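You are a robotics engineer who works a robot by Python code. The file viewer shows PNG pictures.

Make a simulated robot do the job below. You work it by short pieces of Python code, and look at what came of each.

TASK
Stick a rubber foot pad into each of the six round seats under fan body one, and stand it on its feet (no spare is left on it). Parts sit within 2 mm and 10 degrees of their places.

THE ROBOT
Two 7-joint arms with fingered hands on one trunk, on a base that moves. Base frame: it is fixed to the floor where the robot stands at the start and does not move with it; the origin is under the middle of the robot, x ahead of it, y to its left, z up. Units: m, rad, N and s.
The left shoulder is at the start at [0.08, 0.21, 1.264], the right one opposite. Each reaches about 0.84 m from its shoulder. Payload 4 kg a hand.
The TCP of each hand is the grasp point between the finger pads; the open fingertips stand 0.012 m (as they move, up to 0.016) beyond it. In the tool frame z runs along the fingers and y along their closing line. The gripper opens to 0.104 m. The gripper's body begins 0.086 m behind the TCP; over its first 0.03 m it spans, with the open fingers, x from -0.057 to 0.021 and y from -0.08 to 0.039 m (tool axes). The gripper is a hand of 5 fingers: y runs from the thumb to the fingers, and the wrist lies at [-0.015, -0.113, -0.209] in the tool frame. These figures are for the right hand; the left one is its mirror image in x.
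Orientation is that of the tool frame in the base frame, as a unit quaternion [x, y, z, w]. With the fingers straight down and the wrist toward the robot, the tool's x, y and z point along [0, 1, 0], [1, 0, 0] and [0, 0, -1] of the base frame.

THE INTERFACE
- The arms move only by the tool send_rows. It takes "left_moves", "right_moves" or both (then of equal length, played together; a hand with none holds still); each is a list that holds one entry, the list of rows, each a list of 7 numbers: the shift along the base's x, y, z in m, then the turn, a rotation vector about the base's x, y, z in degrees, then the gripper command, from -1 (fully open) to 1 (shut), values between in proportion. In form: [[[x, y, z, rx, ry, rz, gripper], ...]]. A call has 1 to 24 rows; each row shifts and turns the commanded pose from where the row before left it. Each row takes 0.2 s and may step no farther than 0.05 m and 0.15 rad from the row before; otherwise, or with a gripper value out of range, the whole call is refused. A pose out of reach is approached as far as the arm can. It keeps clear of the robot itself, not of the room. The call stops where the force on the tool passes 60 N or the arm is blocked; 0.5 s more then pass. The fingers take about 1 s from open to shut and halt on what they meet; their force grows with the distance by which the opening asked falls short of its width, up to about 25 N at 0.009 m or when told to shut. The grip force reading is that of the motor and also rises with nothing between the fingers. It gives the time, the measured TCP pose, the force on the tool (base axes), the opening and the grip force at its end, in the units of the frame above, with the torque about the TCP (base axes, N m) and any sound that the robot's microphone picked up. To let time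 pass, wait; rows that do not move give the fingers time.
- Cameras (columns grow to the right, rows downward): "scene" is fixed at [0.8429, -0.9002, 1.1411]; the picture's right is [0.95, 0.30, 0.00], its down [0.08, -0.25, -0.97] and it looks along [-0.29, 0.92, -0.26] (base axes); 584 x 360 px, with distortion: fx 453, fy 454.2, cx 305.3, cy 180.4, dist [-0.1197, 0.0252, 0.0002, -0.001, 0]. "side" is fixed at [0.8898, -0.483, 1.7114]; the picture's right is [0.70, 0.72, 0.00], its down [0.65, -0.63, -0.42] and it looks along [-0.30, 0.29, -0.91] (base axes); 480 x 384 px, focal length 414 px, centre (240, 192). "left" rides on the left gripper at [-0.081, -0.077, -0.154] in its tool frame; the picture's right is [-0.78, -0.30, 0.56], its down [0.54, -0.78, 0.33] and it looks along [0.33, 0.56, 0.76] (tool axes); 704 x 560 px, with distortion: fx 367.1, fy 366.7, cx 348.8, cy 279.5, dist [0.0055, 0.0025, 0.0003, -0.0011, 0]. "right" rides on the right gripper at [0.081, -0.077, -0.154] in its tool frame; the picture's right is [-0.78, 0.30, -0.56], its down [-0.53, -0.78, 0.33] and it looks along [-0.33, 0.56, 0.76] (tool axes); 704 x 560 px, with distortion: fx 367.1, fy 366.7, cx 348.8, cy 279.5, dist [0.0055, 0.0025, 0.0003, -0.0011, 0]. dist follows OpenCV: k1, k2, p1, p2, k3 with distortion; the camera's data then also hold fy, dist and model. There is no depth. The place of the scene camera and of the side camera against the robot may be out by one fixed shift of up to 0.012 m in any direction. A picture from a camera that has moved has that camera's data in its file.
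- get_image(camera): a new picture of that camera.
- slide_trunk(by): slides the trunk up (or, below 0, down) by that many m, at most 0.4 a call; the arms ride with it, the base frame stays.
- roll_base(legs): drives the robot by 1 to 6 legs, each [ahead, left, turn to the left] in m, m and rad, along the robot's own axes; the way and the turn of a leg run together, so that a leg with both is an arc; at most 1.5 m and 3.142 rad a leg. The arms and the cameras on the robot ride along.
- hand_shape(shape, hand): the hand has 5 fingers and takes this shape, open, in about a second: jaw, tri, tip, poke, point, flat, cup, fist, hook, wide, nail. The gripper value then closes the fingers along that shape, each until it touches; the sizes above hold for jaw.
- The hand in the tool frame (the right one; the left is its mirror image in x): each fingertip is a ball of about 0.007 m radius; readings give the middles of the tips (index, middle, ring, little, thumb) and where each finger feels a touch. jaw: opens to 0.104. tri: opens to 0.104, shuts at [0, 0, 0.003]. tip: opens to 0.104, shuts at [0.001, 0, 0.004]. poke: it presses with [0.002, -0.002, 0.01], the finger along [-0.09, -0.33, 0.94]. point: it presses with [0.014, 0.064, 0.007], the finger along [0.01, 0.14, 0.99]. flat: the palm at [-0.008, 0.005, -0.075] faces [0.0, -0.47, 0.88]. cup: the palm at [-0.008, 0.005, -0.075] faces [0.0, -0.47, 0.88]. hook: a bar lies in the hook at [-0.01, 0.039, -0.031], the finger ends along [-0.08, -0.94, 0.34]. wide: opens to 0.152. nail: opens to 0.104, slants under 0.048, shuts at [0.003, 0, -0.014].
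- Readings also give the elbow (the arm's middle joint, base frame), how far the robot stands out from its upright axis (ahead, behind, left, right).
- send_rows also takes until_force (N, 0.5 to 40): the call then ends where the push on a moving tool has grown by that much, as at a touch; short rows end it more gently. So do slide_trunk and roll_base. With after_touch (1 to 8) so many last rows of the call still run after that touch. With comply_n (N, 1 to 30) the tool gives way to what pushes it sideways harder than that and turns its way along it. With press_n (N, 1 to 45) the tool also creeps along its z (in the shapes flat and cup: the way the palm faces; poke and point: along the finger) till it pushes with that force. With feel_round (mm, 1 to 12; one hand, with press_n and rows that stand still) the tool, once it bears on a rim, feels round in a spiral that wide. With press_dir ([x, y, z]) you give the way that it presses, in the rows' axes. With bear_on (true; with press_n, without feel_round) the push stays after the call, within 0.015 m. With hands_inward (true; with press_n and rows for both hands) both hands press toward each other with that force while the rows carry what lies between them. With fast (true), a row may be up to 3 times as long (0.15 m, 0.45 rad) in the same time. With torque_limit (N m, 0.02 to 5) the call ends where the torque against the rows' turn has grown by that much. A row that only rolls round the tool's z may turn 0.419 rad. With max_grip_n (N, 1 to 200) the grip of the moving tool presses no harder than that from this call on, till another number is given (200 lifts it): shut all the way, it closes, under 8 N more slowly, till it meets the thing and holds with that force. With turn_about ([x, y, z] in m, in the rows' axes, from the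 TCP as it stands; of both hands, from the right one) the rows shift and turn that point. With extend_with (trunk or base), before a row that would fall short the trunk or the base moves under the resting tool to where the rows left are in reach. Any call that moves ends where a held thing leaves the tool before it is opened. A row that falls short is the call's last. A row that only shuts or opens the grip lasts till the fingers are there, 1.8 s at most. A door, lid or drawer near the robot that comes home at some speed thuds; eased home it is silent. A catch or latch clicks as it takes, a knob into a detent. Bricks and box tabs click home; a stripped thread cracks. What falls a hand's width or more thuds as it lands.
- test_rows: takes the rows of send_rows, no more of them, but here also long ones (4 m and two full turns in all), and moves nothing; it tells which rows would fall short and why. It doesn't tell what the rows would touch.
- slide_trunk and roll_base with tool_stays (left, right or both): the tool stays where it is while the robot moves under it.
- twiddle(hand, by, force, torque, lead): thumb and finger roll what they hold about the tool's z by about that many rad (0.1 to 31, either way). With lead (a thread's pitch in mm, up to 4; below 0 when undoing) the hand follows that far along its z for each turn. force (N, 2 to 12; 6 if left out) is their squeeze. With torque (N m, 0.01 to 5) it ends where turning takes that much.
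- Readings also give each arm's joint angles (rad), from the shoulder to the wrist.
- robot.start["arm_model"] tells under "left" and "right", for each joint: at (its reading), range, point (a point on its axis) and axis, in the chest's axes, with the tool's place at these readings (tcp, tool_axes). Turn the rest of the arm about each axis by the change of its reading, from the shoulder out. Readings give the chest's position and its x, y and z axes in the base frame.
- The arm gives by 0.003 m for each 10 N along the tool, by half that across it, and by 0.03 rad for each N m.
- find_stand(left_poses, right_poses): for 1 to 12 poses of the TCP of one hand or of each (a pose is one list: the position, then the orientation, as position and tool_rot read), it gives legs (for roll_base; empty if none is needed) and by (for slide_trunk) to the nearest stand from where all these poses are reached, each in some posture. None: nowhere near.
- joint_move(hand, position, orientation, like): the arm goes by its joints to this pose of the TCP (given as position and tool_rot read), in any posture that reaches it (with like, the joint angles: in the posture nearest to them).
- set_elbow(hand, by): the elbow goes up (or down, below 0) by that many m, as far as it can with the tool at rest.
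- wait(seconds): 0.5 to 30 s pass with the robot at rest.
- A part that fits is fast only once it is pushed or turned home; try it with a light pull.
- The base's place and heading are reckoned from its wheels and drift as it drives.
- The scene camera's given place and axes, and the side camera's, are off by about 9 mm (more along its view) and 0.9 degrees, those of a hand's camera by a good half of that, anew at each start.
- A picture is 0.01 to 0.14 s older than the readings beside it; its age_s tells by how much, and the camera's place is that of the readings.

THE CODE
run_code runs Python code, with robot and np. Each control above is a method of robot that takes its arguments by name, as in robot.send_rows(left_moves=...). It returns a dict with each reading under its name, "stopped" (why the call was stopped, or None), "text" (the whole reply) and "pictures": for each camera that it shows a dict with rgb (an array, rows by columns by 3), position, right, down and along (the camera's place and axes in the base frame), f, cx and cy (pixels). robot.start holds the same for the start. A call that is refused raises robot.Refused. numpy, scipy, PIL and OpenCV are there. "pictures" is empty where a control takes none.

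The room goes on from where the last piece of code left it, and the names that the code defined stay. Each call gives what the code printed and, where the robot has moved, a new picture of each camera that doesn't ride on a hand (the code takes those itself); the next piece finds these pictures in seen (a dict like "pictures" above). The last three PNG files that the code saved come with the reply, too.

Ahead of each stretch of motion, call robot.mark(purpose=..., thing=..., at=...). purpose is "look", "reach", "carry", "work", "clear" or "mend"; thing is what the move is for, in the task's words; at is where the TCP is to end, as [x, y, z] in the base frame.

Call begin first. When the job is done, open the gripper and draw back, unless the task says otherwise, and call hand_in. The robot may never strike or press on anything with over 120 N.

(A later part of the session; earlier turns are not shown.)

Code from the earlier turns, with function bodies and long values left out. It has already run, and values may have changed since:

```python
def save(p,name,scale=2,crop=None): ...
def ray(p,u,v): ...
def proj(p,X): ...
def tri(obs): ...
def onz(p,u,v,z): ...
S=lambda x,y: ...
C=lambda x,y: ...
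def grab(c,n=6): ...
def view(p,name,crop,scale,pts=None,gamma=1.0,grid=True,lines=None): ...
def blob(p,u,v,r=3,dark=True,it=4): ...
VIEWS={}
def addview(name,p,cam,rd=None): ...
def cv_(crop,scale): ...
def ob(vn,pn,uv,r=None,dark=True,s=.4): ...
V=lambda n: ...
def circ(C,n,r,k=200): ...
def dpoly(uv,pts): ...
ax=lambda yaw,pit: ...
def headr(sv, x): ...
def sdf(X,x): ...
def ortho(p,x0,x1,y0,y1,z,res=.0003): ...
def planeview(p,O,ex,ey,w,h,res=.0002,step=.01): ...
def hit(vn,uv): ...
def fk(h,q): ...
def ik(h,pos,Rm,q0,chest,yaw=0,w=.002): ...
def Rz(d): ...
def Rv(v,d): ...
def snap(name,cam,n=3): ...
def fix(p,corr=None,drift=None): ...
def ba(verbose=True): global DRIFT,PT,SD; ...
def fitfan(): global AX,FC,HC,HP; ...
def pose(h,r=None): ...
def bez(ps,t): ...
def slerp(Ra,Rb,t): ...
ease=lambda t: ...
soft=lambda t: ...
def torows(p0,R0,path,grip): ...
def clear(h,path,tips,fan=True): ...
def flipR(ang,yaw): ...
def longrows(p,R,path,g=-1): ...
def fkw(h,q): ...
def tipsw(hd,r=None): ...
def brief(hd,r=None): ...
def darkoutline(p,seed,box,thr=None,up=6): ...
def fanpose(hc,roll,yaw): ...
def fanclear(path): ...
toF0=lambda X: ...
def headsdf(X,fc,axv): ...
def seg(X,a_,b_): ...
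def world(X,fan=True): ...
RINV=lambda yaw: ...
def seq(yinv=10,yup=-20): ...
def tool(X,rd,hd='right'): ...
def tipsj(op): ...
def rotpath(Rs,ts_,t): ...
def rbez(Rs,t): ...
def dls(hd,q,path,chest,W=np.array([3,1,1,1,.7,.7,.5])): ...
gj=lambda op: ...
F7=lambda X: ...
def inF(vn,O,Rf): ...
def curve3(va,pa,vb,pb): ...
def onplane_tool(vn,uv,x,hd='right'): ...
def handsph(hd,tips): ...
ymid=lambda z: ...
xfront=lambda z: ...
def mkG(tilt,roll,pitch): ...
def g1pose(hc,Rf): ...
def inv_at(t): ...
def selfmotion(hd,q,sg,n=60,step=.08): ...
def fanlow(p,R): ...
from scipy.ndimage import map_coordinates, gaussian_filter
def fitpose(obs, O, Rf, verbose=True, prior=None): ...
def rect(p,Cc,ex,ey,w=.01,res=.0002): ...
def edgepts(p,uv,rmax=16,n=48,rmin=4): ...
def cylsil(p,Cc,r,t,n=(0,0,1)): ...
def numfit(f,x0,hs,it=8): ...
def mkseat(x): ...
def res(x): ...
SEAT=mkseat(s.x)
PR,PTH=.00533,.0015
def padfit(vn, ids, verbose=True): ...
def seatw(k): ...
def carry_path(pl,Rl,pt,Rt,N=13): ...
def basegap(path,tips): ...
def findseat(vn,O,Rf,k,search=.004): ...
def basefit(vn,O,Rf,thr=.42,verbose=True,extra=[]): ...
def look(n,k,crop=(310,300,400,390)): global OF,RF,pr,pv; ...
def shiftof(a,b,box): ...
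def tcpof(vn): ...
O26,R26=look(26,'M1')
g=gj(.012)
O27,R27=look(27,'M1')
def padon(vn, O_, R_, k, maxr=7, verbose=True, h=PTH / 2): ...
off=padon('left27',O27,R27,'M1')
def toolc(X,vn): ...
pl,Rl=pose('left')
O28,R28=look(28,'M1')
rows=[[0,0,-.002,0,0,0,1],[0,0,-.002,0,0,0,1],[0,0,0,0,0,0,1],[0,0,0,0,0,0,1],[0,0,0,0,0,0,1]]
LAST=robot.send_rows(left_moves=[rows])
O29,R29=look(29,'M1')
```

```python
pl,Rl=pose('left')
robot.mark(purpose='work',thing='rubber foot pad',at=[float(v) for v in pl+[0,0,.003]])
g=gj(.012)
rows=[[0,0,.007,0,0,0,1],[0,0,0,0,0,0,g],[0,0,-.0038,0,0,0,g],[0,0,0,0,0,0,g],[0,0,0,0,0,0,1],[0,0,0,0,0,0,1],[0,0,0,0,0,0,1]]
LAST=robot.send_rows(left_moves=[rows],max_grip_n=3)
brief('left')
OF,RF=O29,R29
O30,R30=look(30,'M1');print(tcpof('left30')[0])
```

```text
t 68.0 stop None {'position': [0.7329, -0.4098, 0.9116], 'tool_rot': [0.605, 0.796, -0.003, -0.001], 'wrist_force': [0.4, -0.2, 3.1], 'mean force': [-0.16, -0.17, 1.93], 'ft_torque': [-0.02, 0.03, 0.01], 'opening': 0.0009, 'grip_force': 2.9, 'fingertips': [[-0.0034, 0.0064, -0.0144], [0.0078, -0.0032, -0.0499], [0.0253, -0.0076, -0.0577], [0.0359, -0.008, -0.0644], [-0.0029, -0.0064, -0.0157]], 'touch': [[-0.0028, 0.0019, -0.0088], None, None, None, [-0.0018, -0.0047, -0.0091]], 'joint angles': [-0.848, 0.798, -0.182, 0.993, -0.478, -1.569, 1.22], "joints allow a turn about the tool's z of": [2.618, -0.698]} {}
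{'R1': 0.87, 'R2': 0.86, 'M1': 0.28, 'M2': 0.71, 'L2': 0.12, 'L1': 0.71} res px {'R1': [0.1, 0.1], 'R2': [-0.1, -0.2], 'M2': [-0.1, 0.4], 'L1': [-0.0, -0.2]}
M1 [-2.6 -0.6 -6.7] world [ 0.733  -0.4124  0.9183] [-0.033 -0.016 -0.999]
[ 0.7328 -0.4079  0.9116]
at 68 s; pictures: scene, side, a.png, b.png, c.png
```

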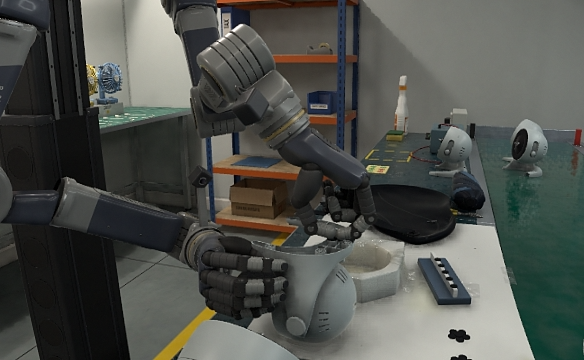

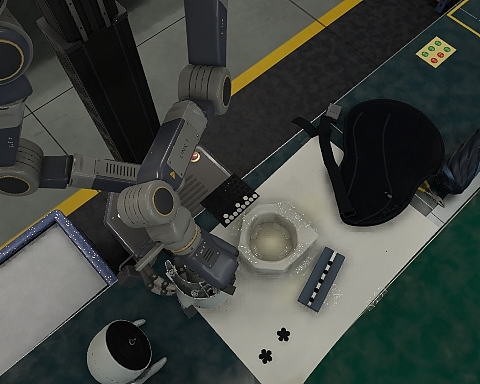

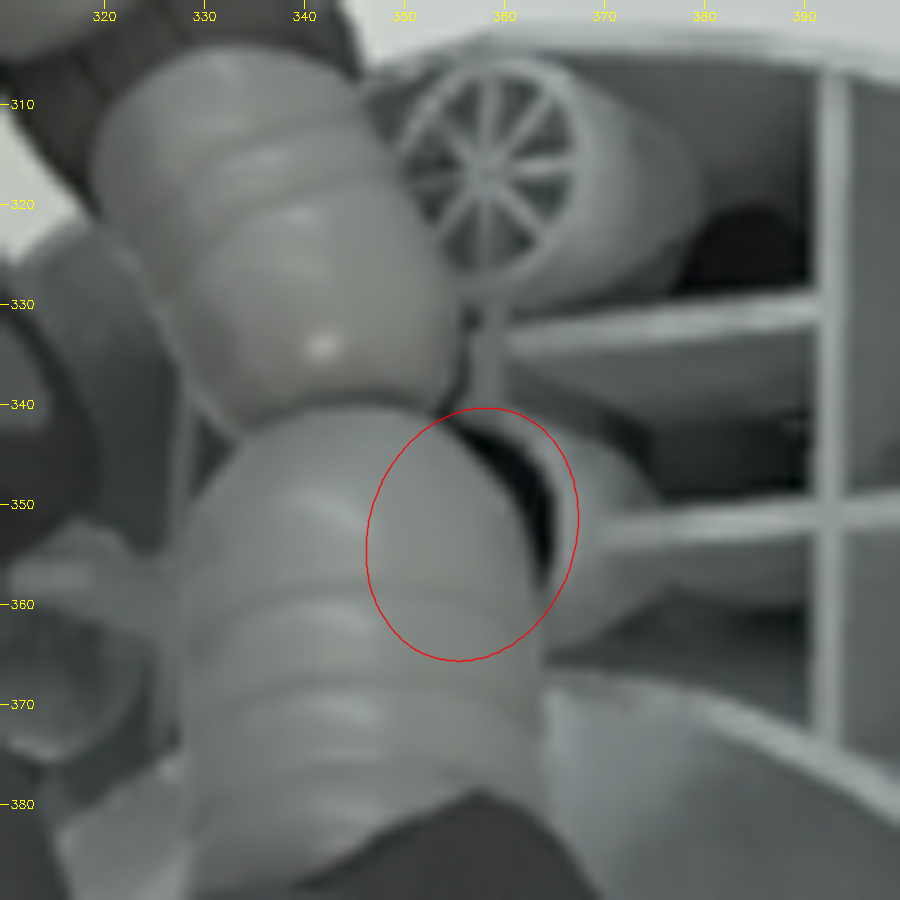

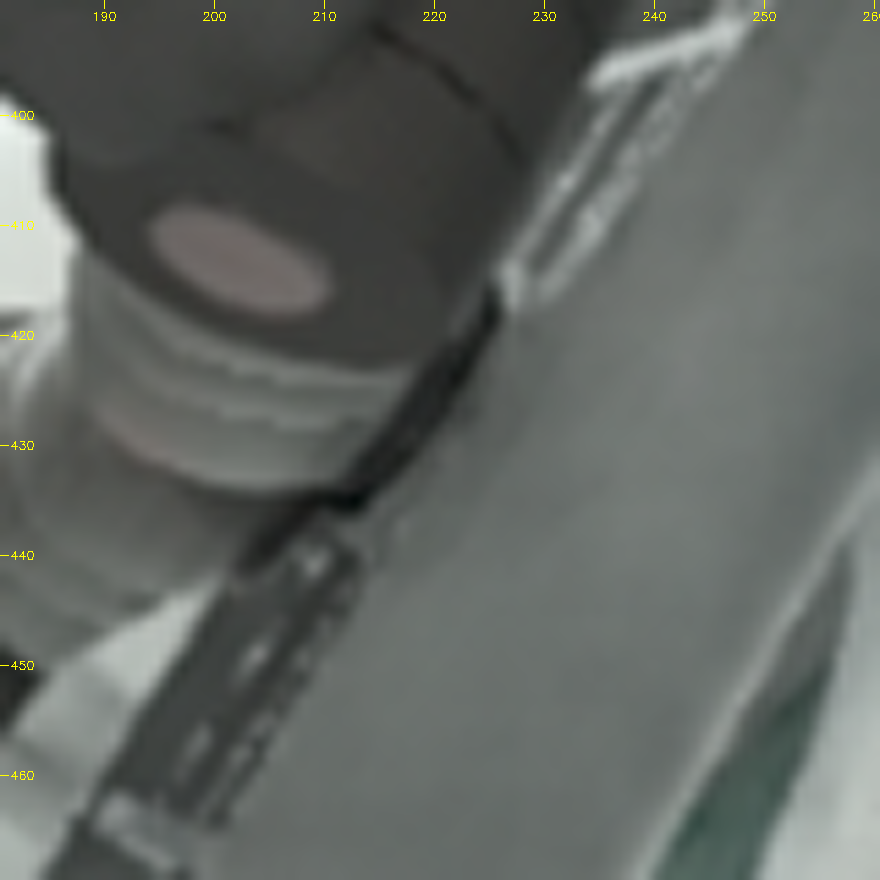

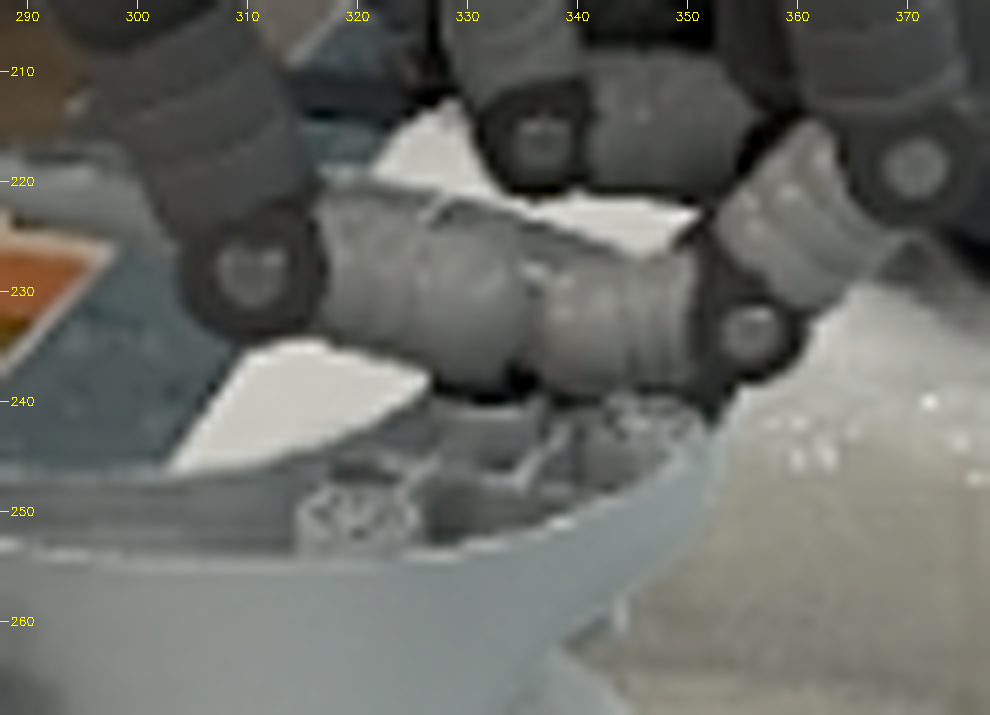

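```python
pl,Rl=pose('left')
d=Rl@np.array([0,-1,0.])
robot.mark(purpose='work',thing='rubber foot pad',at=[float(v) for v in pl+d*.008])
g=gj(.012)
rows=[[0,0,.0005,0,0,0,g],[0,0,0,0,0,0,g],[*map(float,d*.005),0,0,0,g],[*map(float,d*.0028),0,0,0,g],[0,0,0,0,0,0,g],[0,0,0,0,0,0,g]]
LAST=robot.send_rows(left_moves=[rows])
brief('left')
OF,RF=O30,R30
O31,R31=look(31,'M1');print(tcpof('left31')[0])
off=padon('left31',O31,R31,'M1')
```

```text
t 69.9 stop None {'position': [0.7236, -0.4129, 0.9119], 'tool_rot': [0.605, 0.796, -0.003, 0.0], 'wrist_force': [2.1, -0.3, 2.4], 'mean force': [0.49, 0.32, 1.41], 'ft_torque': [0.0, 0.01, 0.02], 'opening': 0.013, 'grip_force': 0.0, 'fingertips': [[-0.0036, 0.0144, -0.0135], [0.0091, -0.0043, -0.047], [0.0253, -0.0068, -0.0564], [0.0356, -0.0078, -0.062], [-0.002, -0.0141, -0.0151]], 'touch': [[-0.0059, 0.0147, -0.0066], None, None, None, None], 'joint angles': [-0.862, 0.789, -0.185, 1.009, -0.482, -1.587, 1.23], "joints allow a turn about the tool's z of": [2.618, -0.873]} {}
{'R1': 0.84, 'R2': 0.88, 'M1': 0.26, 'M2': 0.73, 'L2': 0.18, 'L1': 0.39} res px {'R1': [-0.0, 0.0], 'R2': [0.0, -0.0], 'M2': [-0.0, 0.0]}
M1 [-2.4  7.  -8.6] world [ 0.731  -0.4133  0.9205] [-0.004 -0.011 -1.   ]
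[ 0.7244 -0.411   0.9143]
pad on M1 offset mm (fan x,y) [0.42 0.54] n 70 / 71 rms 0.23
at 70 s; pictures: scene, side, a.png, b.png, c.png
```

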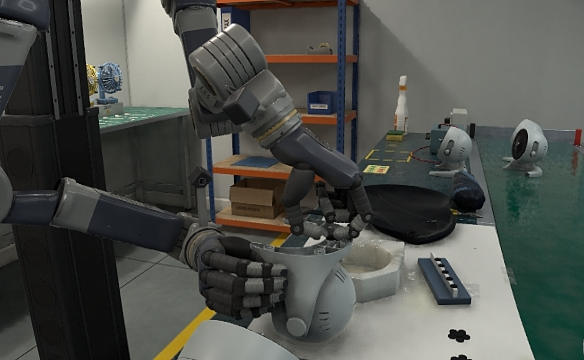

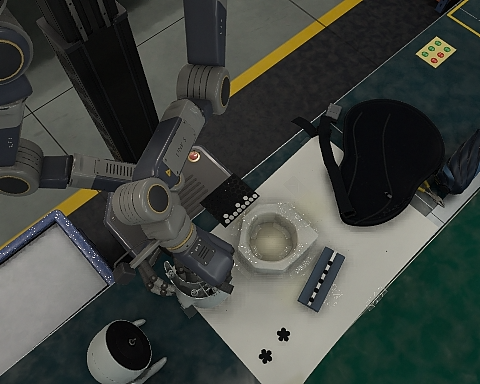

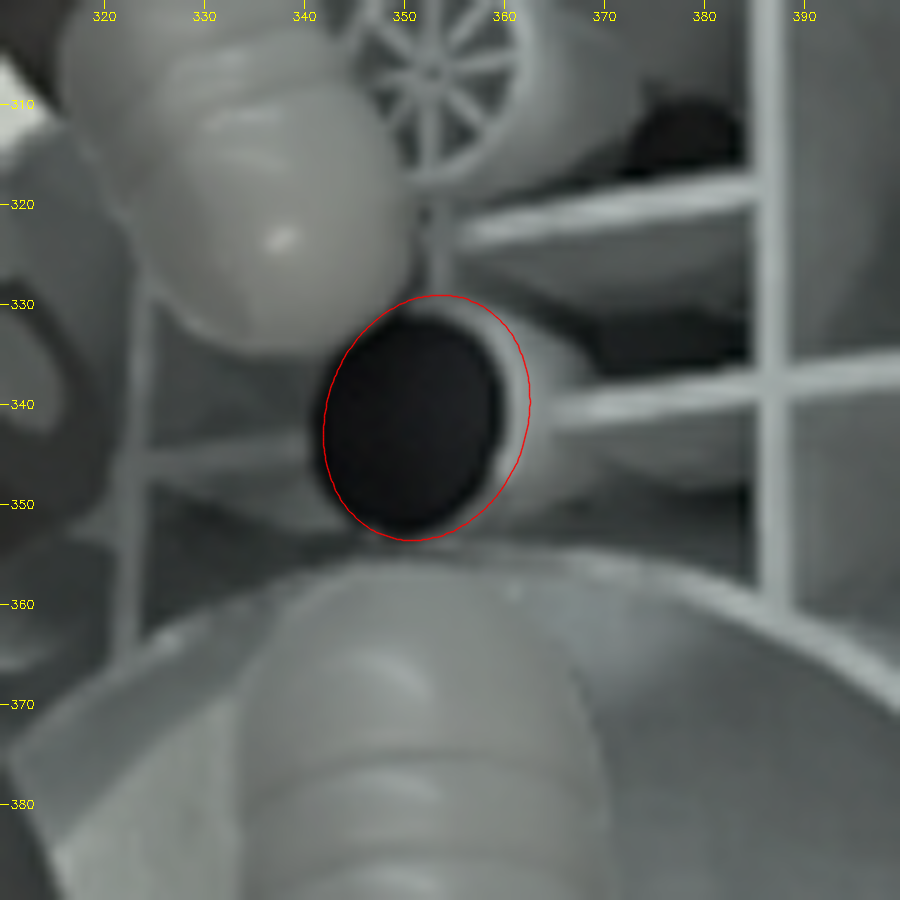

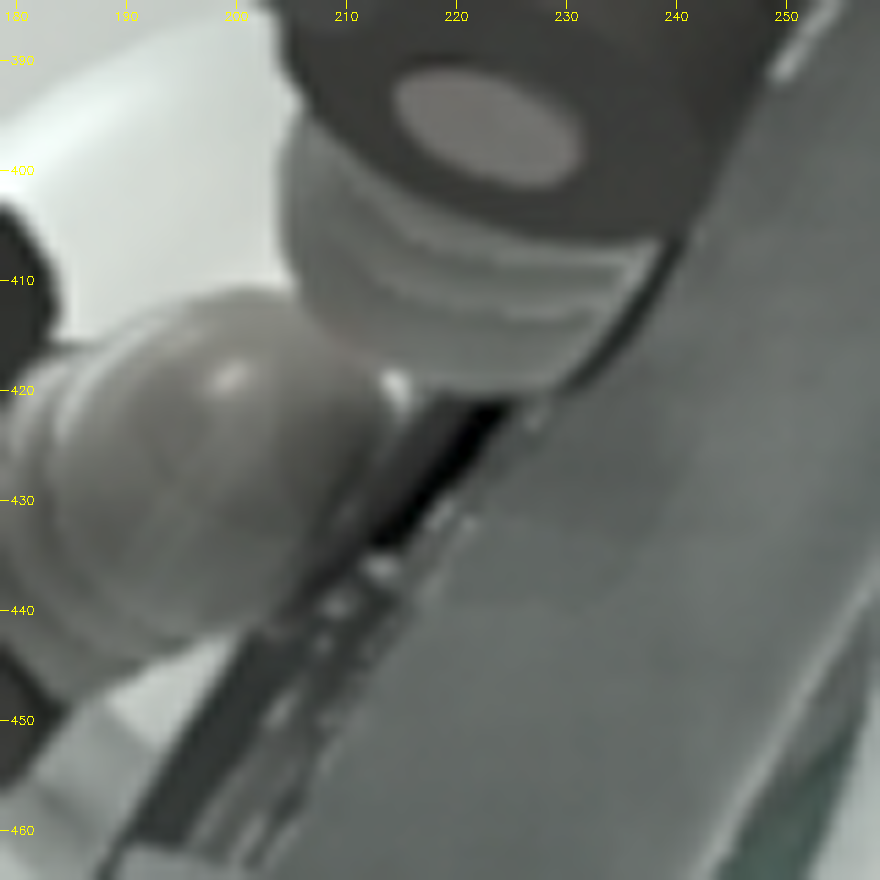

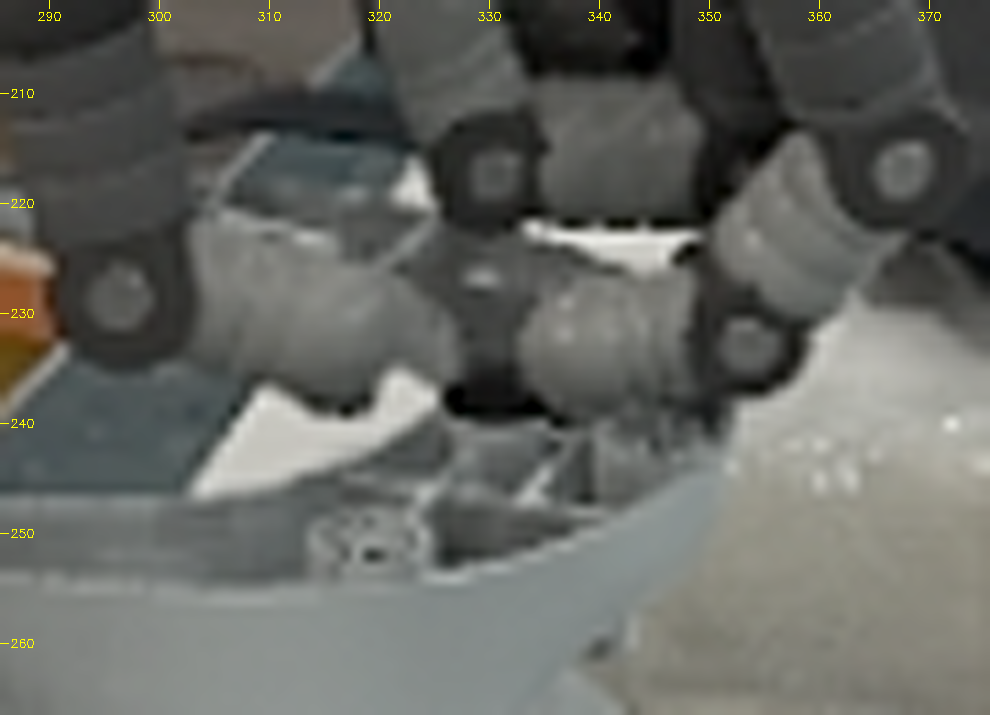

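```python
rows=[[*map(float,d*.0015+[0,0,.0007]),0,0,0,g],[0,0,0,0,0,0,g],[0,0,0,0,0,0,g],[0,0,0,0,0,0,g]]
LAST=robot.send_rows(left_moves=[rows])
brief('left');brief('right')
OF,RF=O31,R31
O32,R32=look(32,'M1');print(tcpof('left32')[0])
off=padon('left32',O32,R32,'M1')
```

```text
t 70.8 stop None {'position': [0.7241, -0.4127, 0.9127], 'tool_rot': [0.605, 0.796, -0.003, 0.001], 'wrist_force': [0.8, 0.8, 2.1], 'mean force': [1.26, 0.7, 2.52], 'ft_torque': [-0.01, -0.04, 0.01], 'opening': 0.013, 'grip_force': 0.0, 'fingertips': [[-0.0036, 0.0144, -0.0135], [0.0091, -0.0043, -0.047], [0.0253, -0.0068, -0.0564], [0.0356, -0.0078, -0.062], [-0.002, -0.0141, -0.0151]], 'touch': [[-0.0052, 0.0144, -0.0069], None, None, None, None], 'joint angles': [-0.864, 0.789, -0.185, 1.011, -0.482, -1.587, 1.234], "joints allow a turn about the tool's z of": [2.618, -0.873]} {}
t 70.8 stop None {'position': [0.6835, -0.4623, 0.8959], 'tool_rot': [0.696, 0.009, 0.713, 0.085], 'wrist_force': [-0.9, -1.3, -1.6], 'mean force': [-0.6, -1.07, -1.99], 'ft_torque': [-0.12, 0.04, -0.05], 'opening': 0.0113, 'grip_force': 24.7, 'fingertips': [[0.0029, 0.0117, 0.0024], [-0.0102, 0.0126, 0.0024], [-0.0272, 0.0109, -0.0004], [-0.0421, 0.0102, -0.0116], [-0.0008, -0.0123, 0.0023]], 'touch': [[0.003, 0.0073, 0.0027], [-0.01, 0.0085, 0.0032], [-0.0262, 0.0067, 0.0024], None, [0.0001, -0.007, 0.0019]], 'joint angles': [-1.482, -0.267, 0.559, 1.319, 1.649, 1.648, 0.382]} {}
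{'R1': 0.86, 'R2': 0.88, 'M1': 0.26, 'M2': 0.69, 'L2': 0.18, 'L1': 0.39} res px {'R1': [-0.0, 0.0], 'R2': [0.1, -0.0], 'M2': [-0.0, 0.0]}
M1 [-3.2  5.1 -5.7] world [ 0.7298 -0.4144  0.9184] [-0.004 -0.002 -1.   ]
[ 0.7234 -0.4121  0.9121]
pad on M1 offset mm (fan x,y) [0.46 0.46] n 69 / 71 rms 0.34
at 71 s; pictures: scene, side, a.png, b.png, c.png
```

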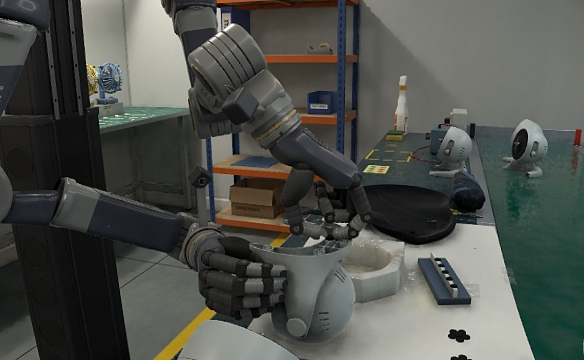

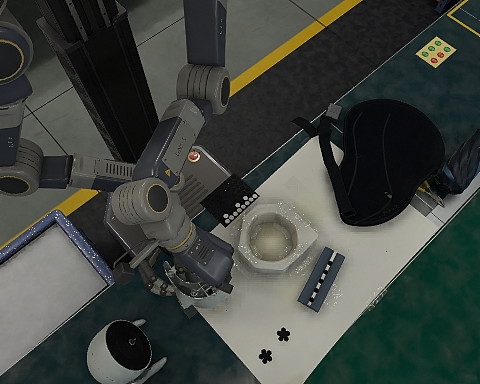

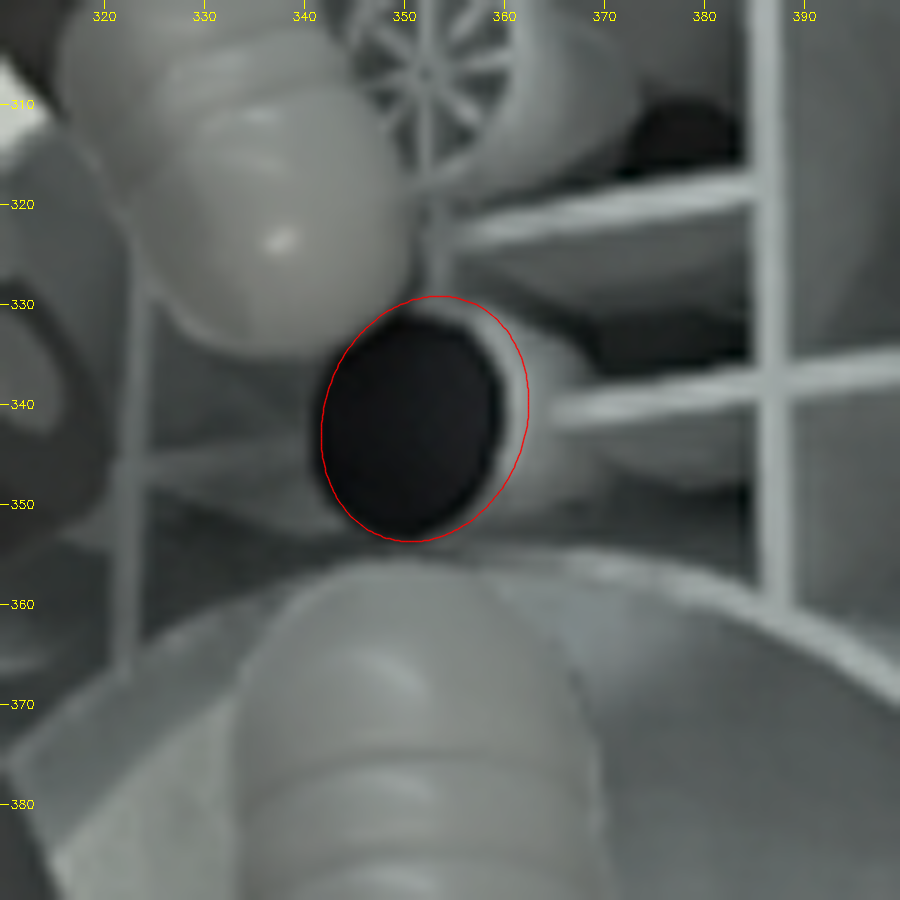

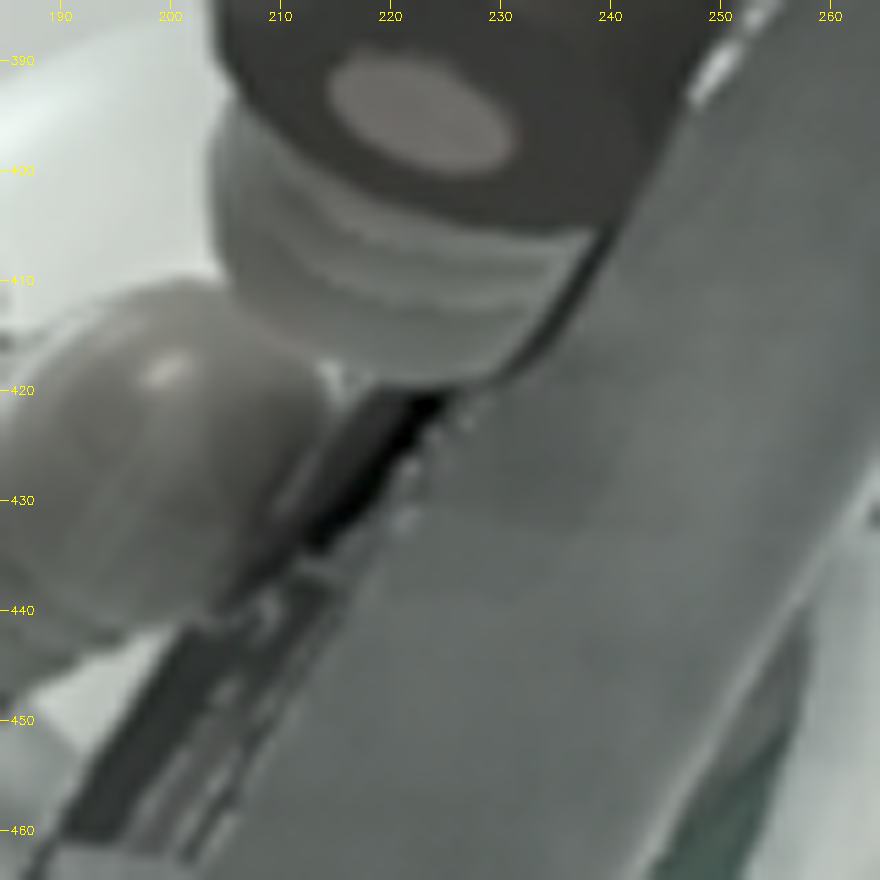

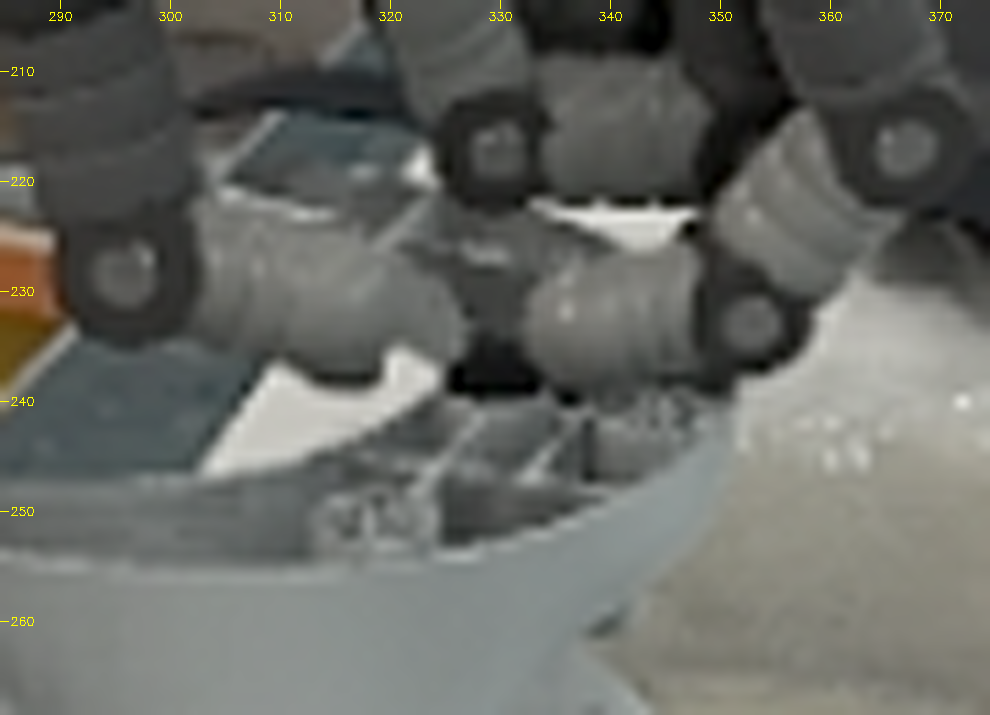

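```python
rows=[[*map(float,-d*.0005+[0,0,.002]),0,0,0,g],[0,0,0,0,0,0,g],[0,0,0,0,0,0,g],[0,0,0,0,0,0,g]]
LAST=robot.send_rows(left_moves=[rows])
brief('left');brief('right')
OF,RF=O30,R30
O33,R33=look(33,'M1');print(tcpof('left33')[0])
off=padon('left33',O33,R33,'M1')
```

```text
t 71.7 stop None {'position': [0.7235, -0.4128, 0.9149], 'tool_rot': [0.605, 0.796, -0.003, -0.001], 'wrist_force': [1.1, -0.4, 0.1], 'mean force': [0.25, 0.14, -0.28], 'ft_torque': [-0.01, -0.01, -0.03], 'opening': 0.0123, 'grip_force': 0.0, 'fingertips': [[-0.0034, 0.0132, -0.0127], [0.0091, -0.0043, -0.047], [0.0253, -0.0068, -0.0564], [0.0356, -0.0078, -0.062], [-0.002, -0.0141, -0.0151]], 'joint angles': [-0.864, 0.792, -0.185, 1.011, -0.48, -1.59, 1.229], "joints allow a turn about the tool's z of": [2.618, -0.873]} {}
t 71.7 stop None {'position': [0.6838, -0.462, 0.8959], 'tool_rot': [0.696, 0.01, 0.713, 0.084], 'wrist_force': [0.8, -0.5, -2.7], 'mean force': [0.54, -0.51, -1.56], 'ft_torque': [-0.05, 0.05, -0.03], 'opening': 0.0113, 'grip_force': 24.7, 'fingertips': [[0.0029, 0.0117, 0.0024], [-0.0102, 0.0126, 0.0024], [-0.0272, 0.0109, -0.0004], [-0.0421, 0.0102, -0.0116], [-0.0008, -0.0123, 0.0023]], 'touch': [[0.0028, 0.0073, 0.0028], [-0.0106, 0.008, 0.0035], [-0.0251, 0.0068, 0.0017], None, [0.0001, -0.0069, 0.0023]], 'joint angles': [-1.482, -0.267, 0.559, 1.319, 1.649, 1.648, 0.382]} {}
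{'R1': 0.84, 'R2': 0.89, 'M1': 0.21, 'M2': 0.65, 'L2': 0.18, 'L1': 0.39} res px {'R1': [-0.0, 0.0], 'R2': [0.0, -0.0], 'M2': [-0.0, 0.0]}
M1 [-2.   4.9 -5.9] world [ 0.7288 -0.4134  0.9208] [ 0.003 -0.009 -1.   ]
[ 0.7229 -0.412   0.9157]
pad on M1 offset mm (fan x,y) [0.49 0.51] n 67 / 72 rms 0.22
at 72 s; pictures: scene, side, a.png, b.png, c.png
```

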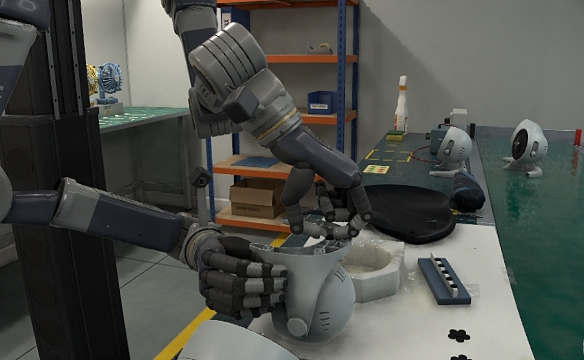

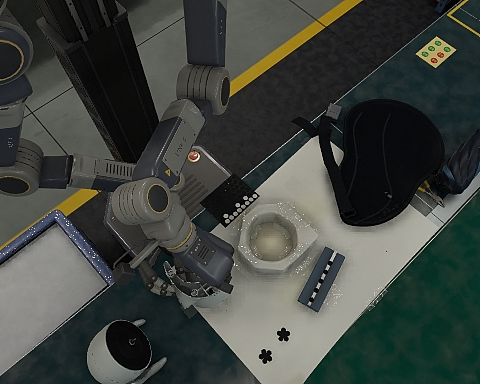

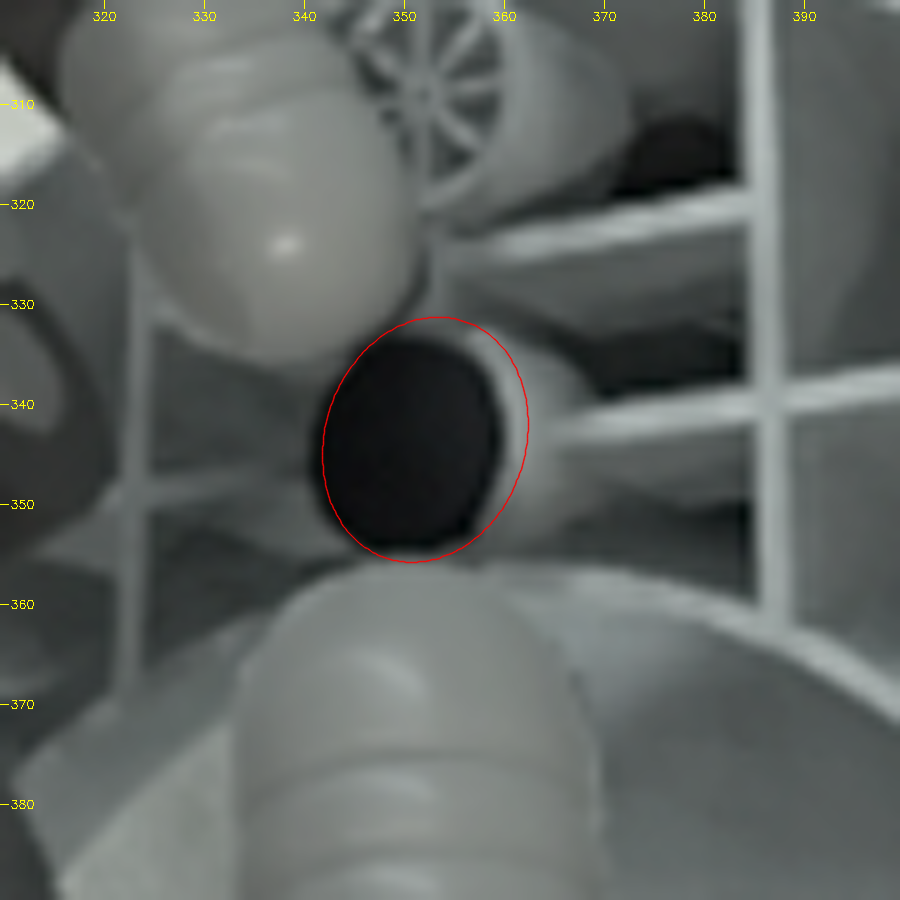

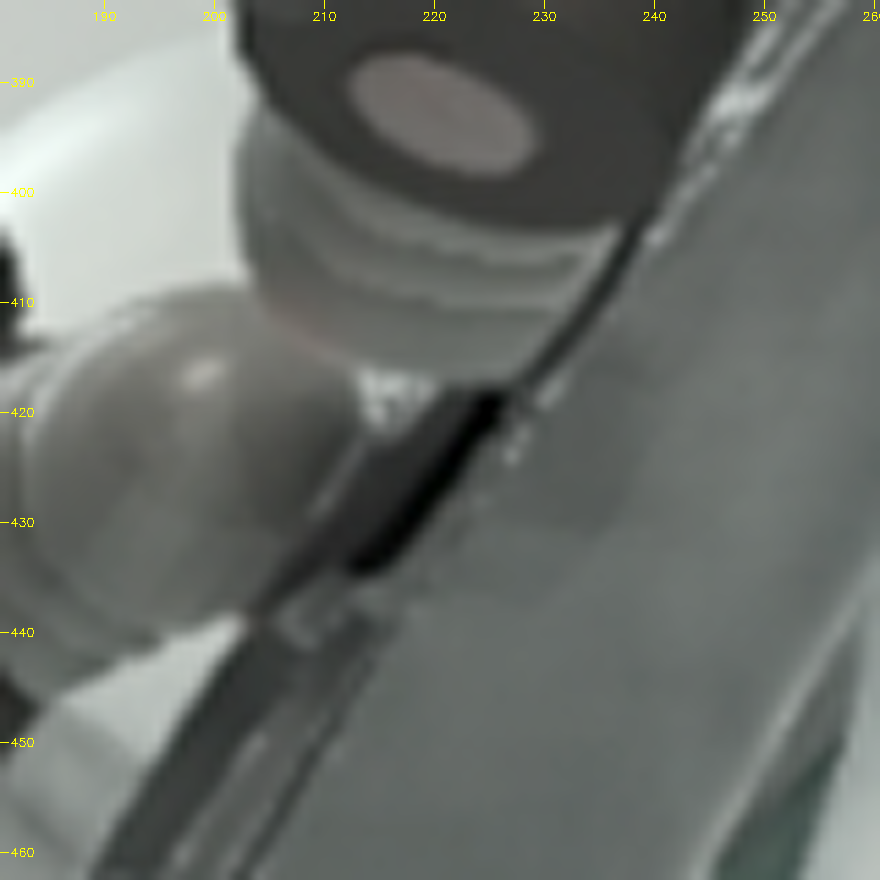

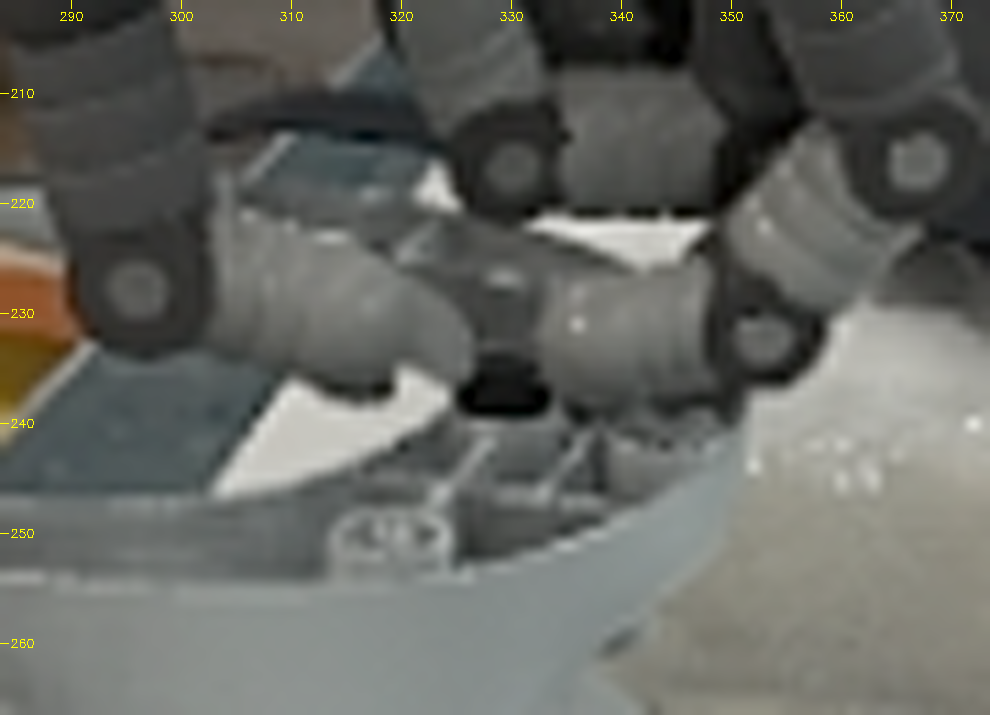

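```python
rows=[[*map(float,d*.002),0,0,0,g],[*map(float,d*.0015),0,0,0,g],[0,0,0,0,0,0,g],[0,0,0,0,0,0,g],[0,0,0,0,0,0,g]]
LAST=robot.send_rows(left_moves=[rows])
brief('left');brief('right')
OF,RF=O33,R33
O34,R34=look(34,'M1');print(tcpof('left34')[0])
off=padon('left34',O34,R34,'M1')
```

```text
t 72.8 stop None {'position': [0.7206, -0.4142, 0.9147], 'tool_rot': [0.605, 0.796, -0.003, -0.001], 'wrist_force': [-0.1, 0.6, 0.1], 'mean force': [-0.09, -0.1, -0.08], 'ft_torque': [0.0, 0.01, -0.01], 'opening': 0.0123, 'grip_force': 0.0, 'fingertips': [[-0.0034, 0.0132, -0.0127], [0.0091, -0.0043, -0.047], [0.0253, -0.0068, -0.0564], [0.0356, -0.0078, -0.062], [-0.002, -0.0141, -0.0151]], 'joint angles': [-0.869, 0.789, -0.185, 1.019, -0.482, -1.599, 1.234], "joints allow a turn about the tool's z of": [2.618, -0.873]} {}
t 72.8 stop None {'position': [0.6838, -0.4619, 0.8958], 'tool_rot': [0.696, 0.01, 0.713, 0.084], 'wrist_force': [0.8, 0.3, -2.6], 'mean force': [0.47, 0.44, -2.27], 'ft_torque': [-0.02, 0.07, 0.0], 'opening': 0.0113, 'grip_force': 24.6, 'fingertips': [[0.0056, 0.0118, 0.0033], [-0.0102, 0.0126, 0.0024], [-0.0273, 0.0104, -0.0007], [-0.0421, 0.0102, -0.0116], [0.0008, -0.0117, 0.002]], 'touch': [[0.0062, 0.0073, 0.0028], [-0.0098, 0.0081, 0.0033], [-0.0254, 0.0071, 0.0018], None, [0.0014, -0.0074, 0.0024]], 'joint angles': [-1.482, -0.267, 0.559, 1.321, 1.651, 1.646, 0.384]} {}
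{'R1': 0.83, 'R2': 0.88, 'M1': 0.33, 'M2': 0.68, 'L2': 0.11, 'L1': 0.1} res px {'R1': [-0.0, 0.0], 'R2': [0.1, -0.0], 'M2': [-0.0, 0.0]}
M1 [-1.1  9.9 -5.1] world [ 0.7304 -0.4126  0.9197] [-0.004 -0.019 -1.   ]
[ 0.7206 -0.4128  0.9156]
pad on M1 offset mm (fan x,y) [0.4  0.55] n 54 / 72 rms 0.14
at 73 s; pictures: scene, side, a.png, b.png, c.png
```

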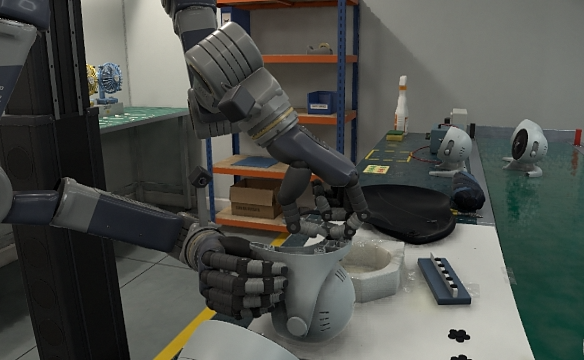

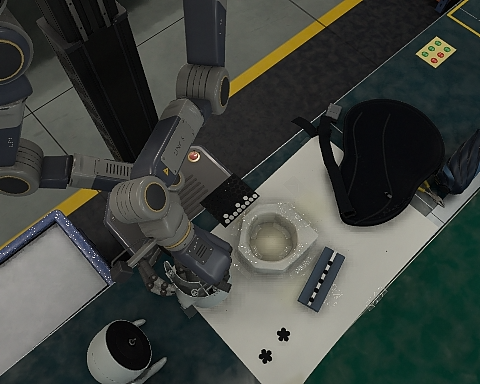

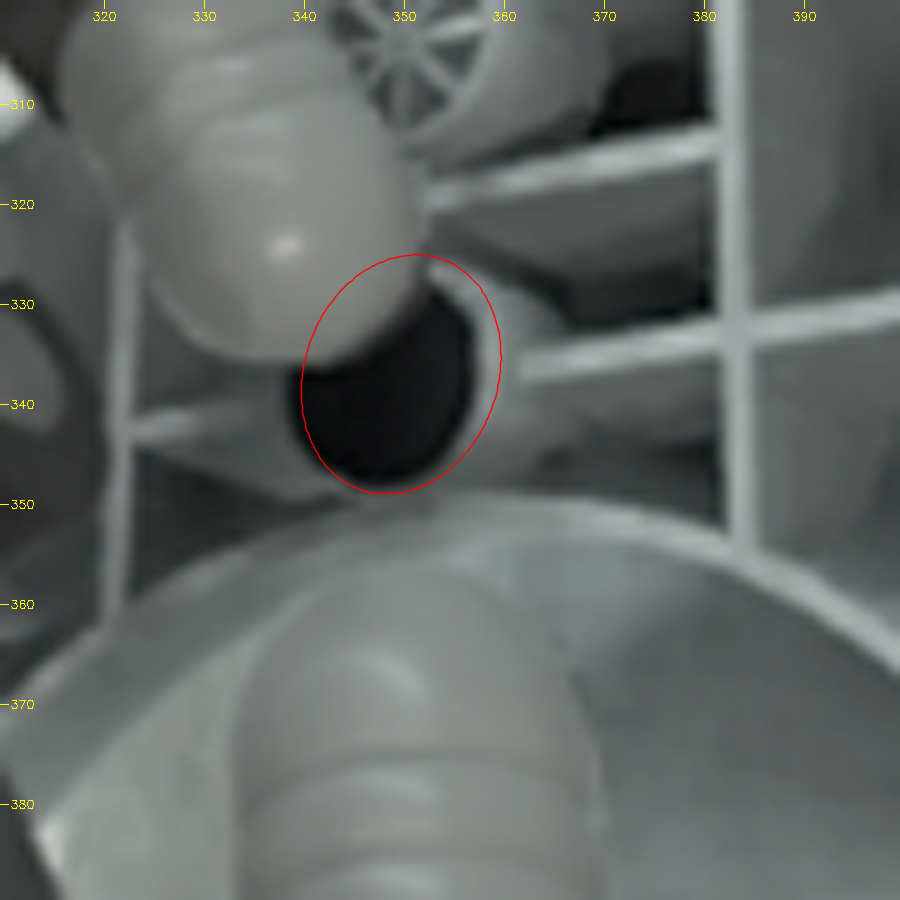

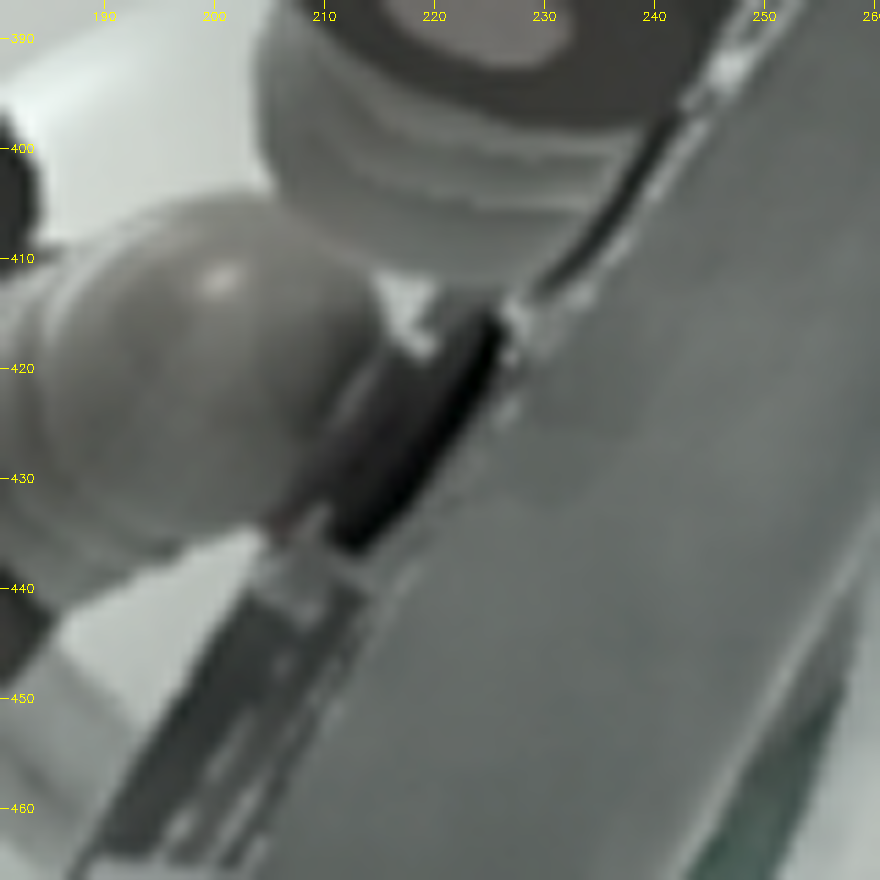

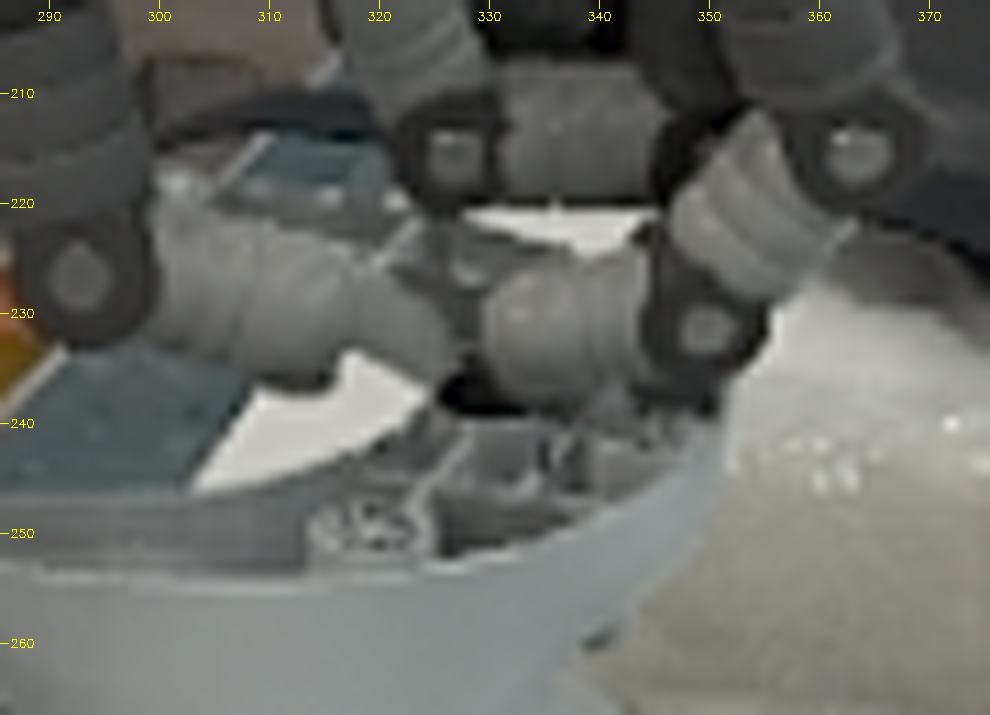

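```python
rows=[[*map(float,-d*.003),0,0,0,g],[0,0,-.0012,0,0,0,g],[*map(float,d*.002),0,0,0,g],[*map(float,d*.0015),0,0,0,g],[0,0,0,0,0,0,g],[0,0,0,0,0,0,g],[0,0,0,0,0,0,g]]
LAST=robot.send_rows(left_moves=[rows])
brief('left');brief('right')
OF,RF=O34,R34
O35,R35=look(35,'M1');print(tcpof('left35')[0])
off=padon('left35',O35,R35,'M1');print(toolc(O35+R35@SEAT['M1'],'left35')*1000)
```

```text
t 74.3 stop None {'position': [0.7198, -0.4133, 0.9148], 'tool_rot': [0.605, 0.796, -0.003, 0.0], 'wrist_force': [0.9, -0.3, 3.3], 'mean force': [1.51, 0.05, 1.53], 'ft_torque': [0.01, -0.01, -0.02], 'opening': 0.0128, 'grip_force': 0.0, 'fingertips': [[-0.0031, 0.0132, -0.0146], [0.0091, -0.0043, -0.047], [0.0253, -0.0068, -0.0564], [0.0356, -0.0078, -0.062], [-0.002, -0.0141, -0.0151]], 'touch': [[-0.0062, 0.0095, -0.0071], None, None, None, None], 'joint angles': [-0.867, 0.785, -0.185, 1.023, -0.483, -1.597, 1.234], "joints allow a turn about the tool's z of": [2.618, -0.873]} {}
t 74.3 stop None {'position': [0.6835, -0.4619, 0.8958], 'tool_rot': [0.696, 0.01, 0.713, 0.084], 'wrist_force': [-0.8, -0.7, -2.6], 'mean force': [-0.56, 0.22, -2.2], 'ft_torque': [-0.03, 0.0, 0.02], 'opening': 0.0113, 'grip_force': 24.7, 'fingertips': [[0.0056, 0.0118, 0.0033], [-0.0102, 0.0126, 0.0024], [-0.0273, 0.0104, -0.0007], [-0.0421, 0.0102, -0.0116], [0.0008, -0.0117, 0.002]], 'touch': [[0.0058, 0.0085, 0.0027], [-0.0097, 0.0083, 0.0027], [-0.0248, 0.0064, 0.0017], None, [0.0003, -0.0069, 0.0016]], 'joint angles': [-1.482, -0.267, 0.557, 1.321, 1.651, 1.648, 0.386]} {}
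{'R1': 0.83, 'R2': 0.88, 'M1': 0.32, 'M2': 0.57, 'L2': 0.19, 'L1': 0.34} res px {'R1': [-0.0, 0.0], 'R2': [0.0, -0.0], 'M2': [-0.0, 0.0]}
M1 [-0.8  8.3 -6.3] world [ 0.728  -0.4118  0.9211] [ 0.011 -0.026 -1.   ]
[ 0.7198 -0.412   0.9159]
pad on M1 offset mm (fan x,y) [0.42 0.6 ] n 60 / 72 rms 0.24
[-2.0326  7.9114 -5.259 ]
at 74 s; pictures: scene, side, a.png, b.png, c.png
```

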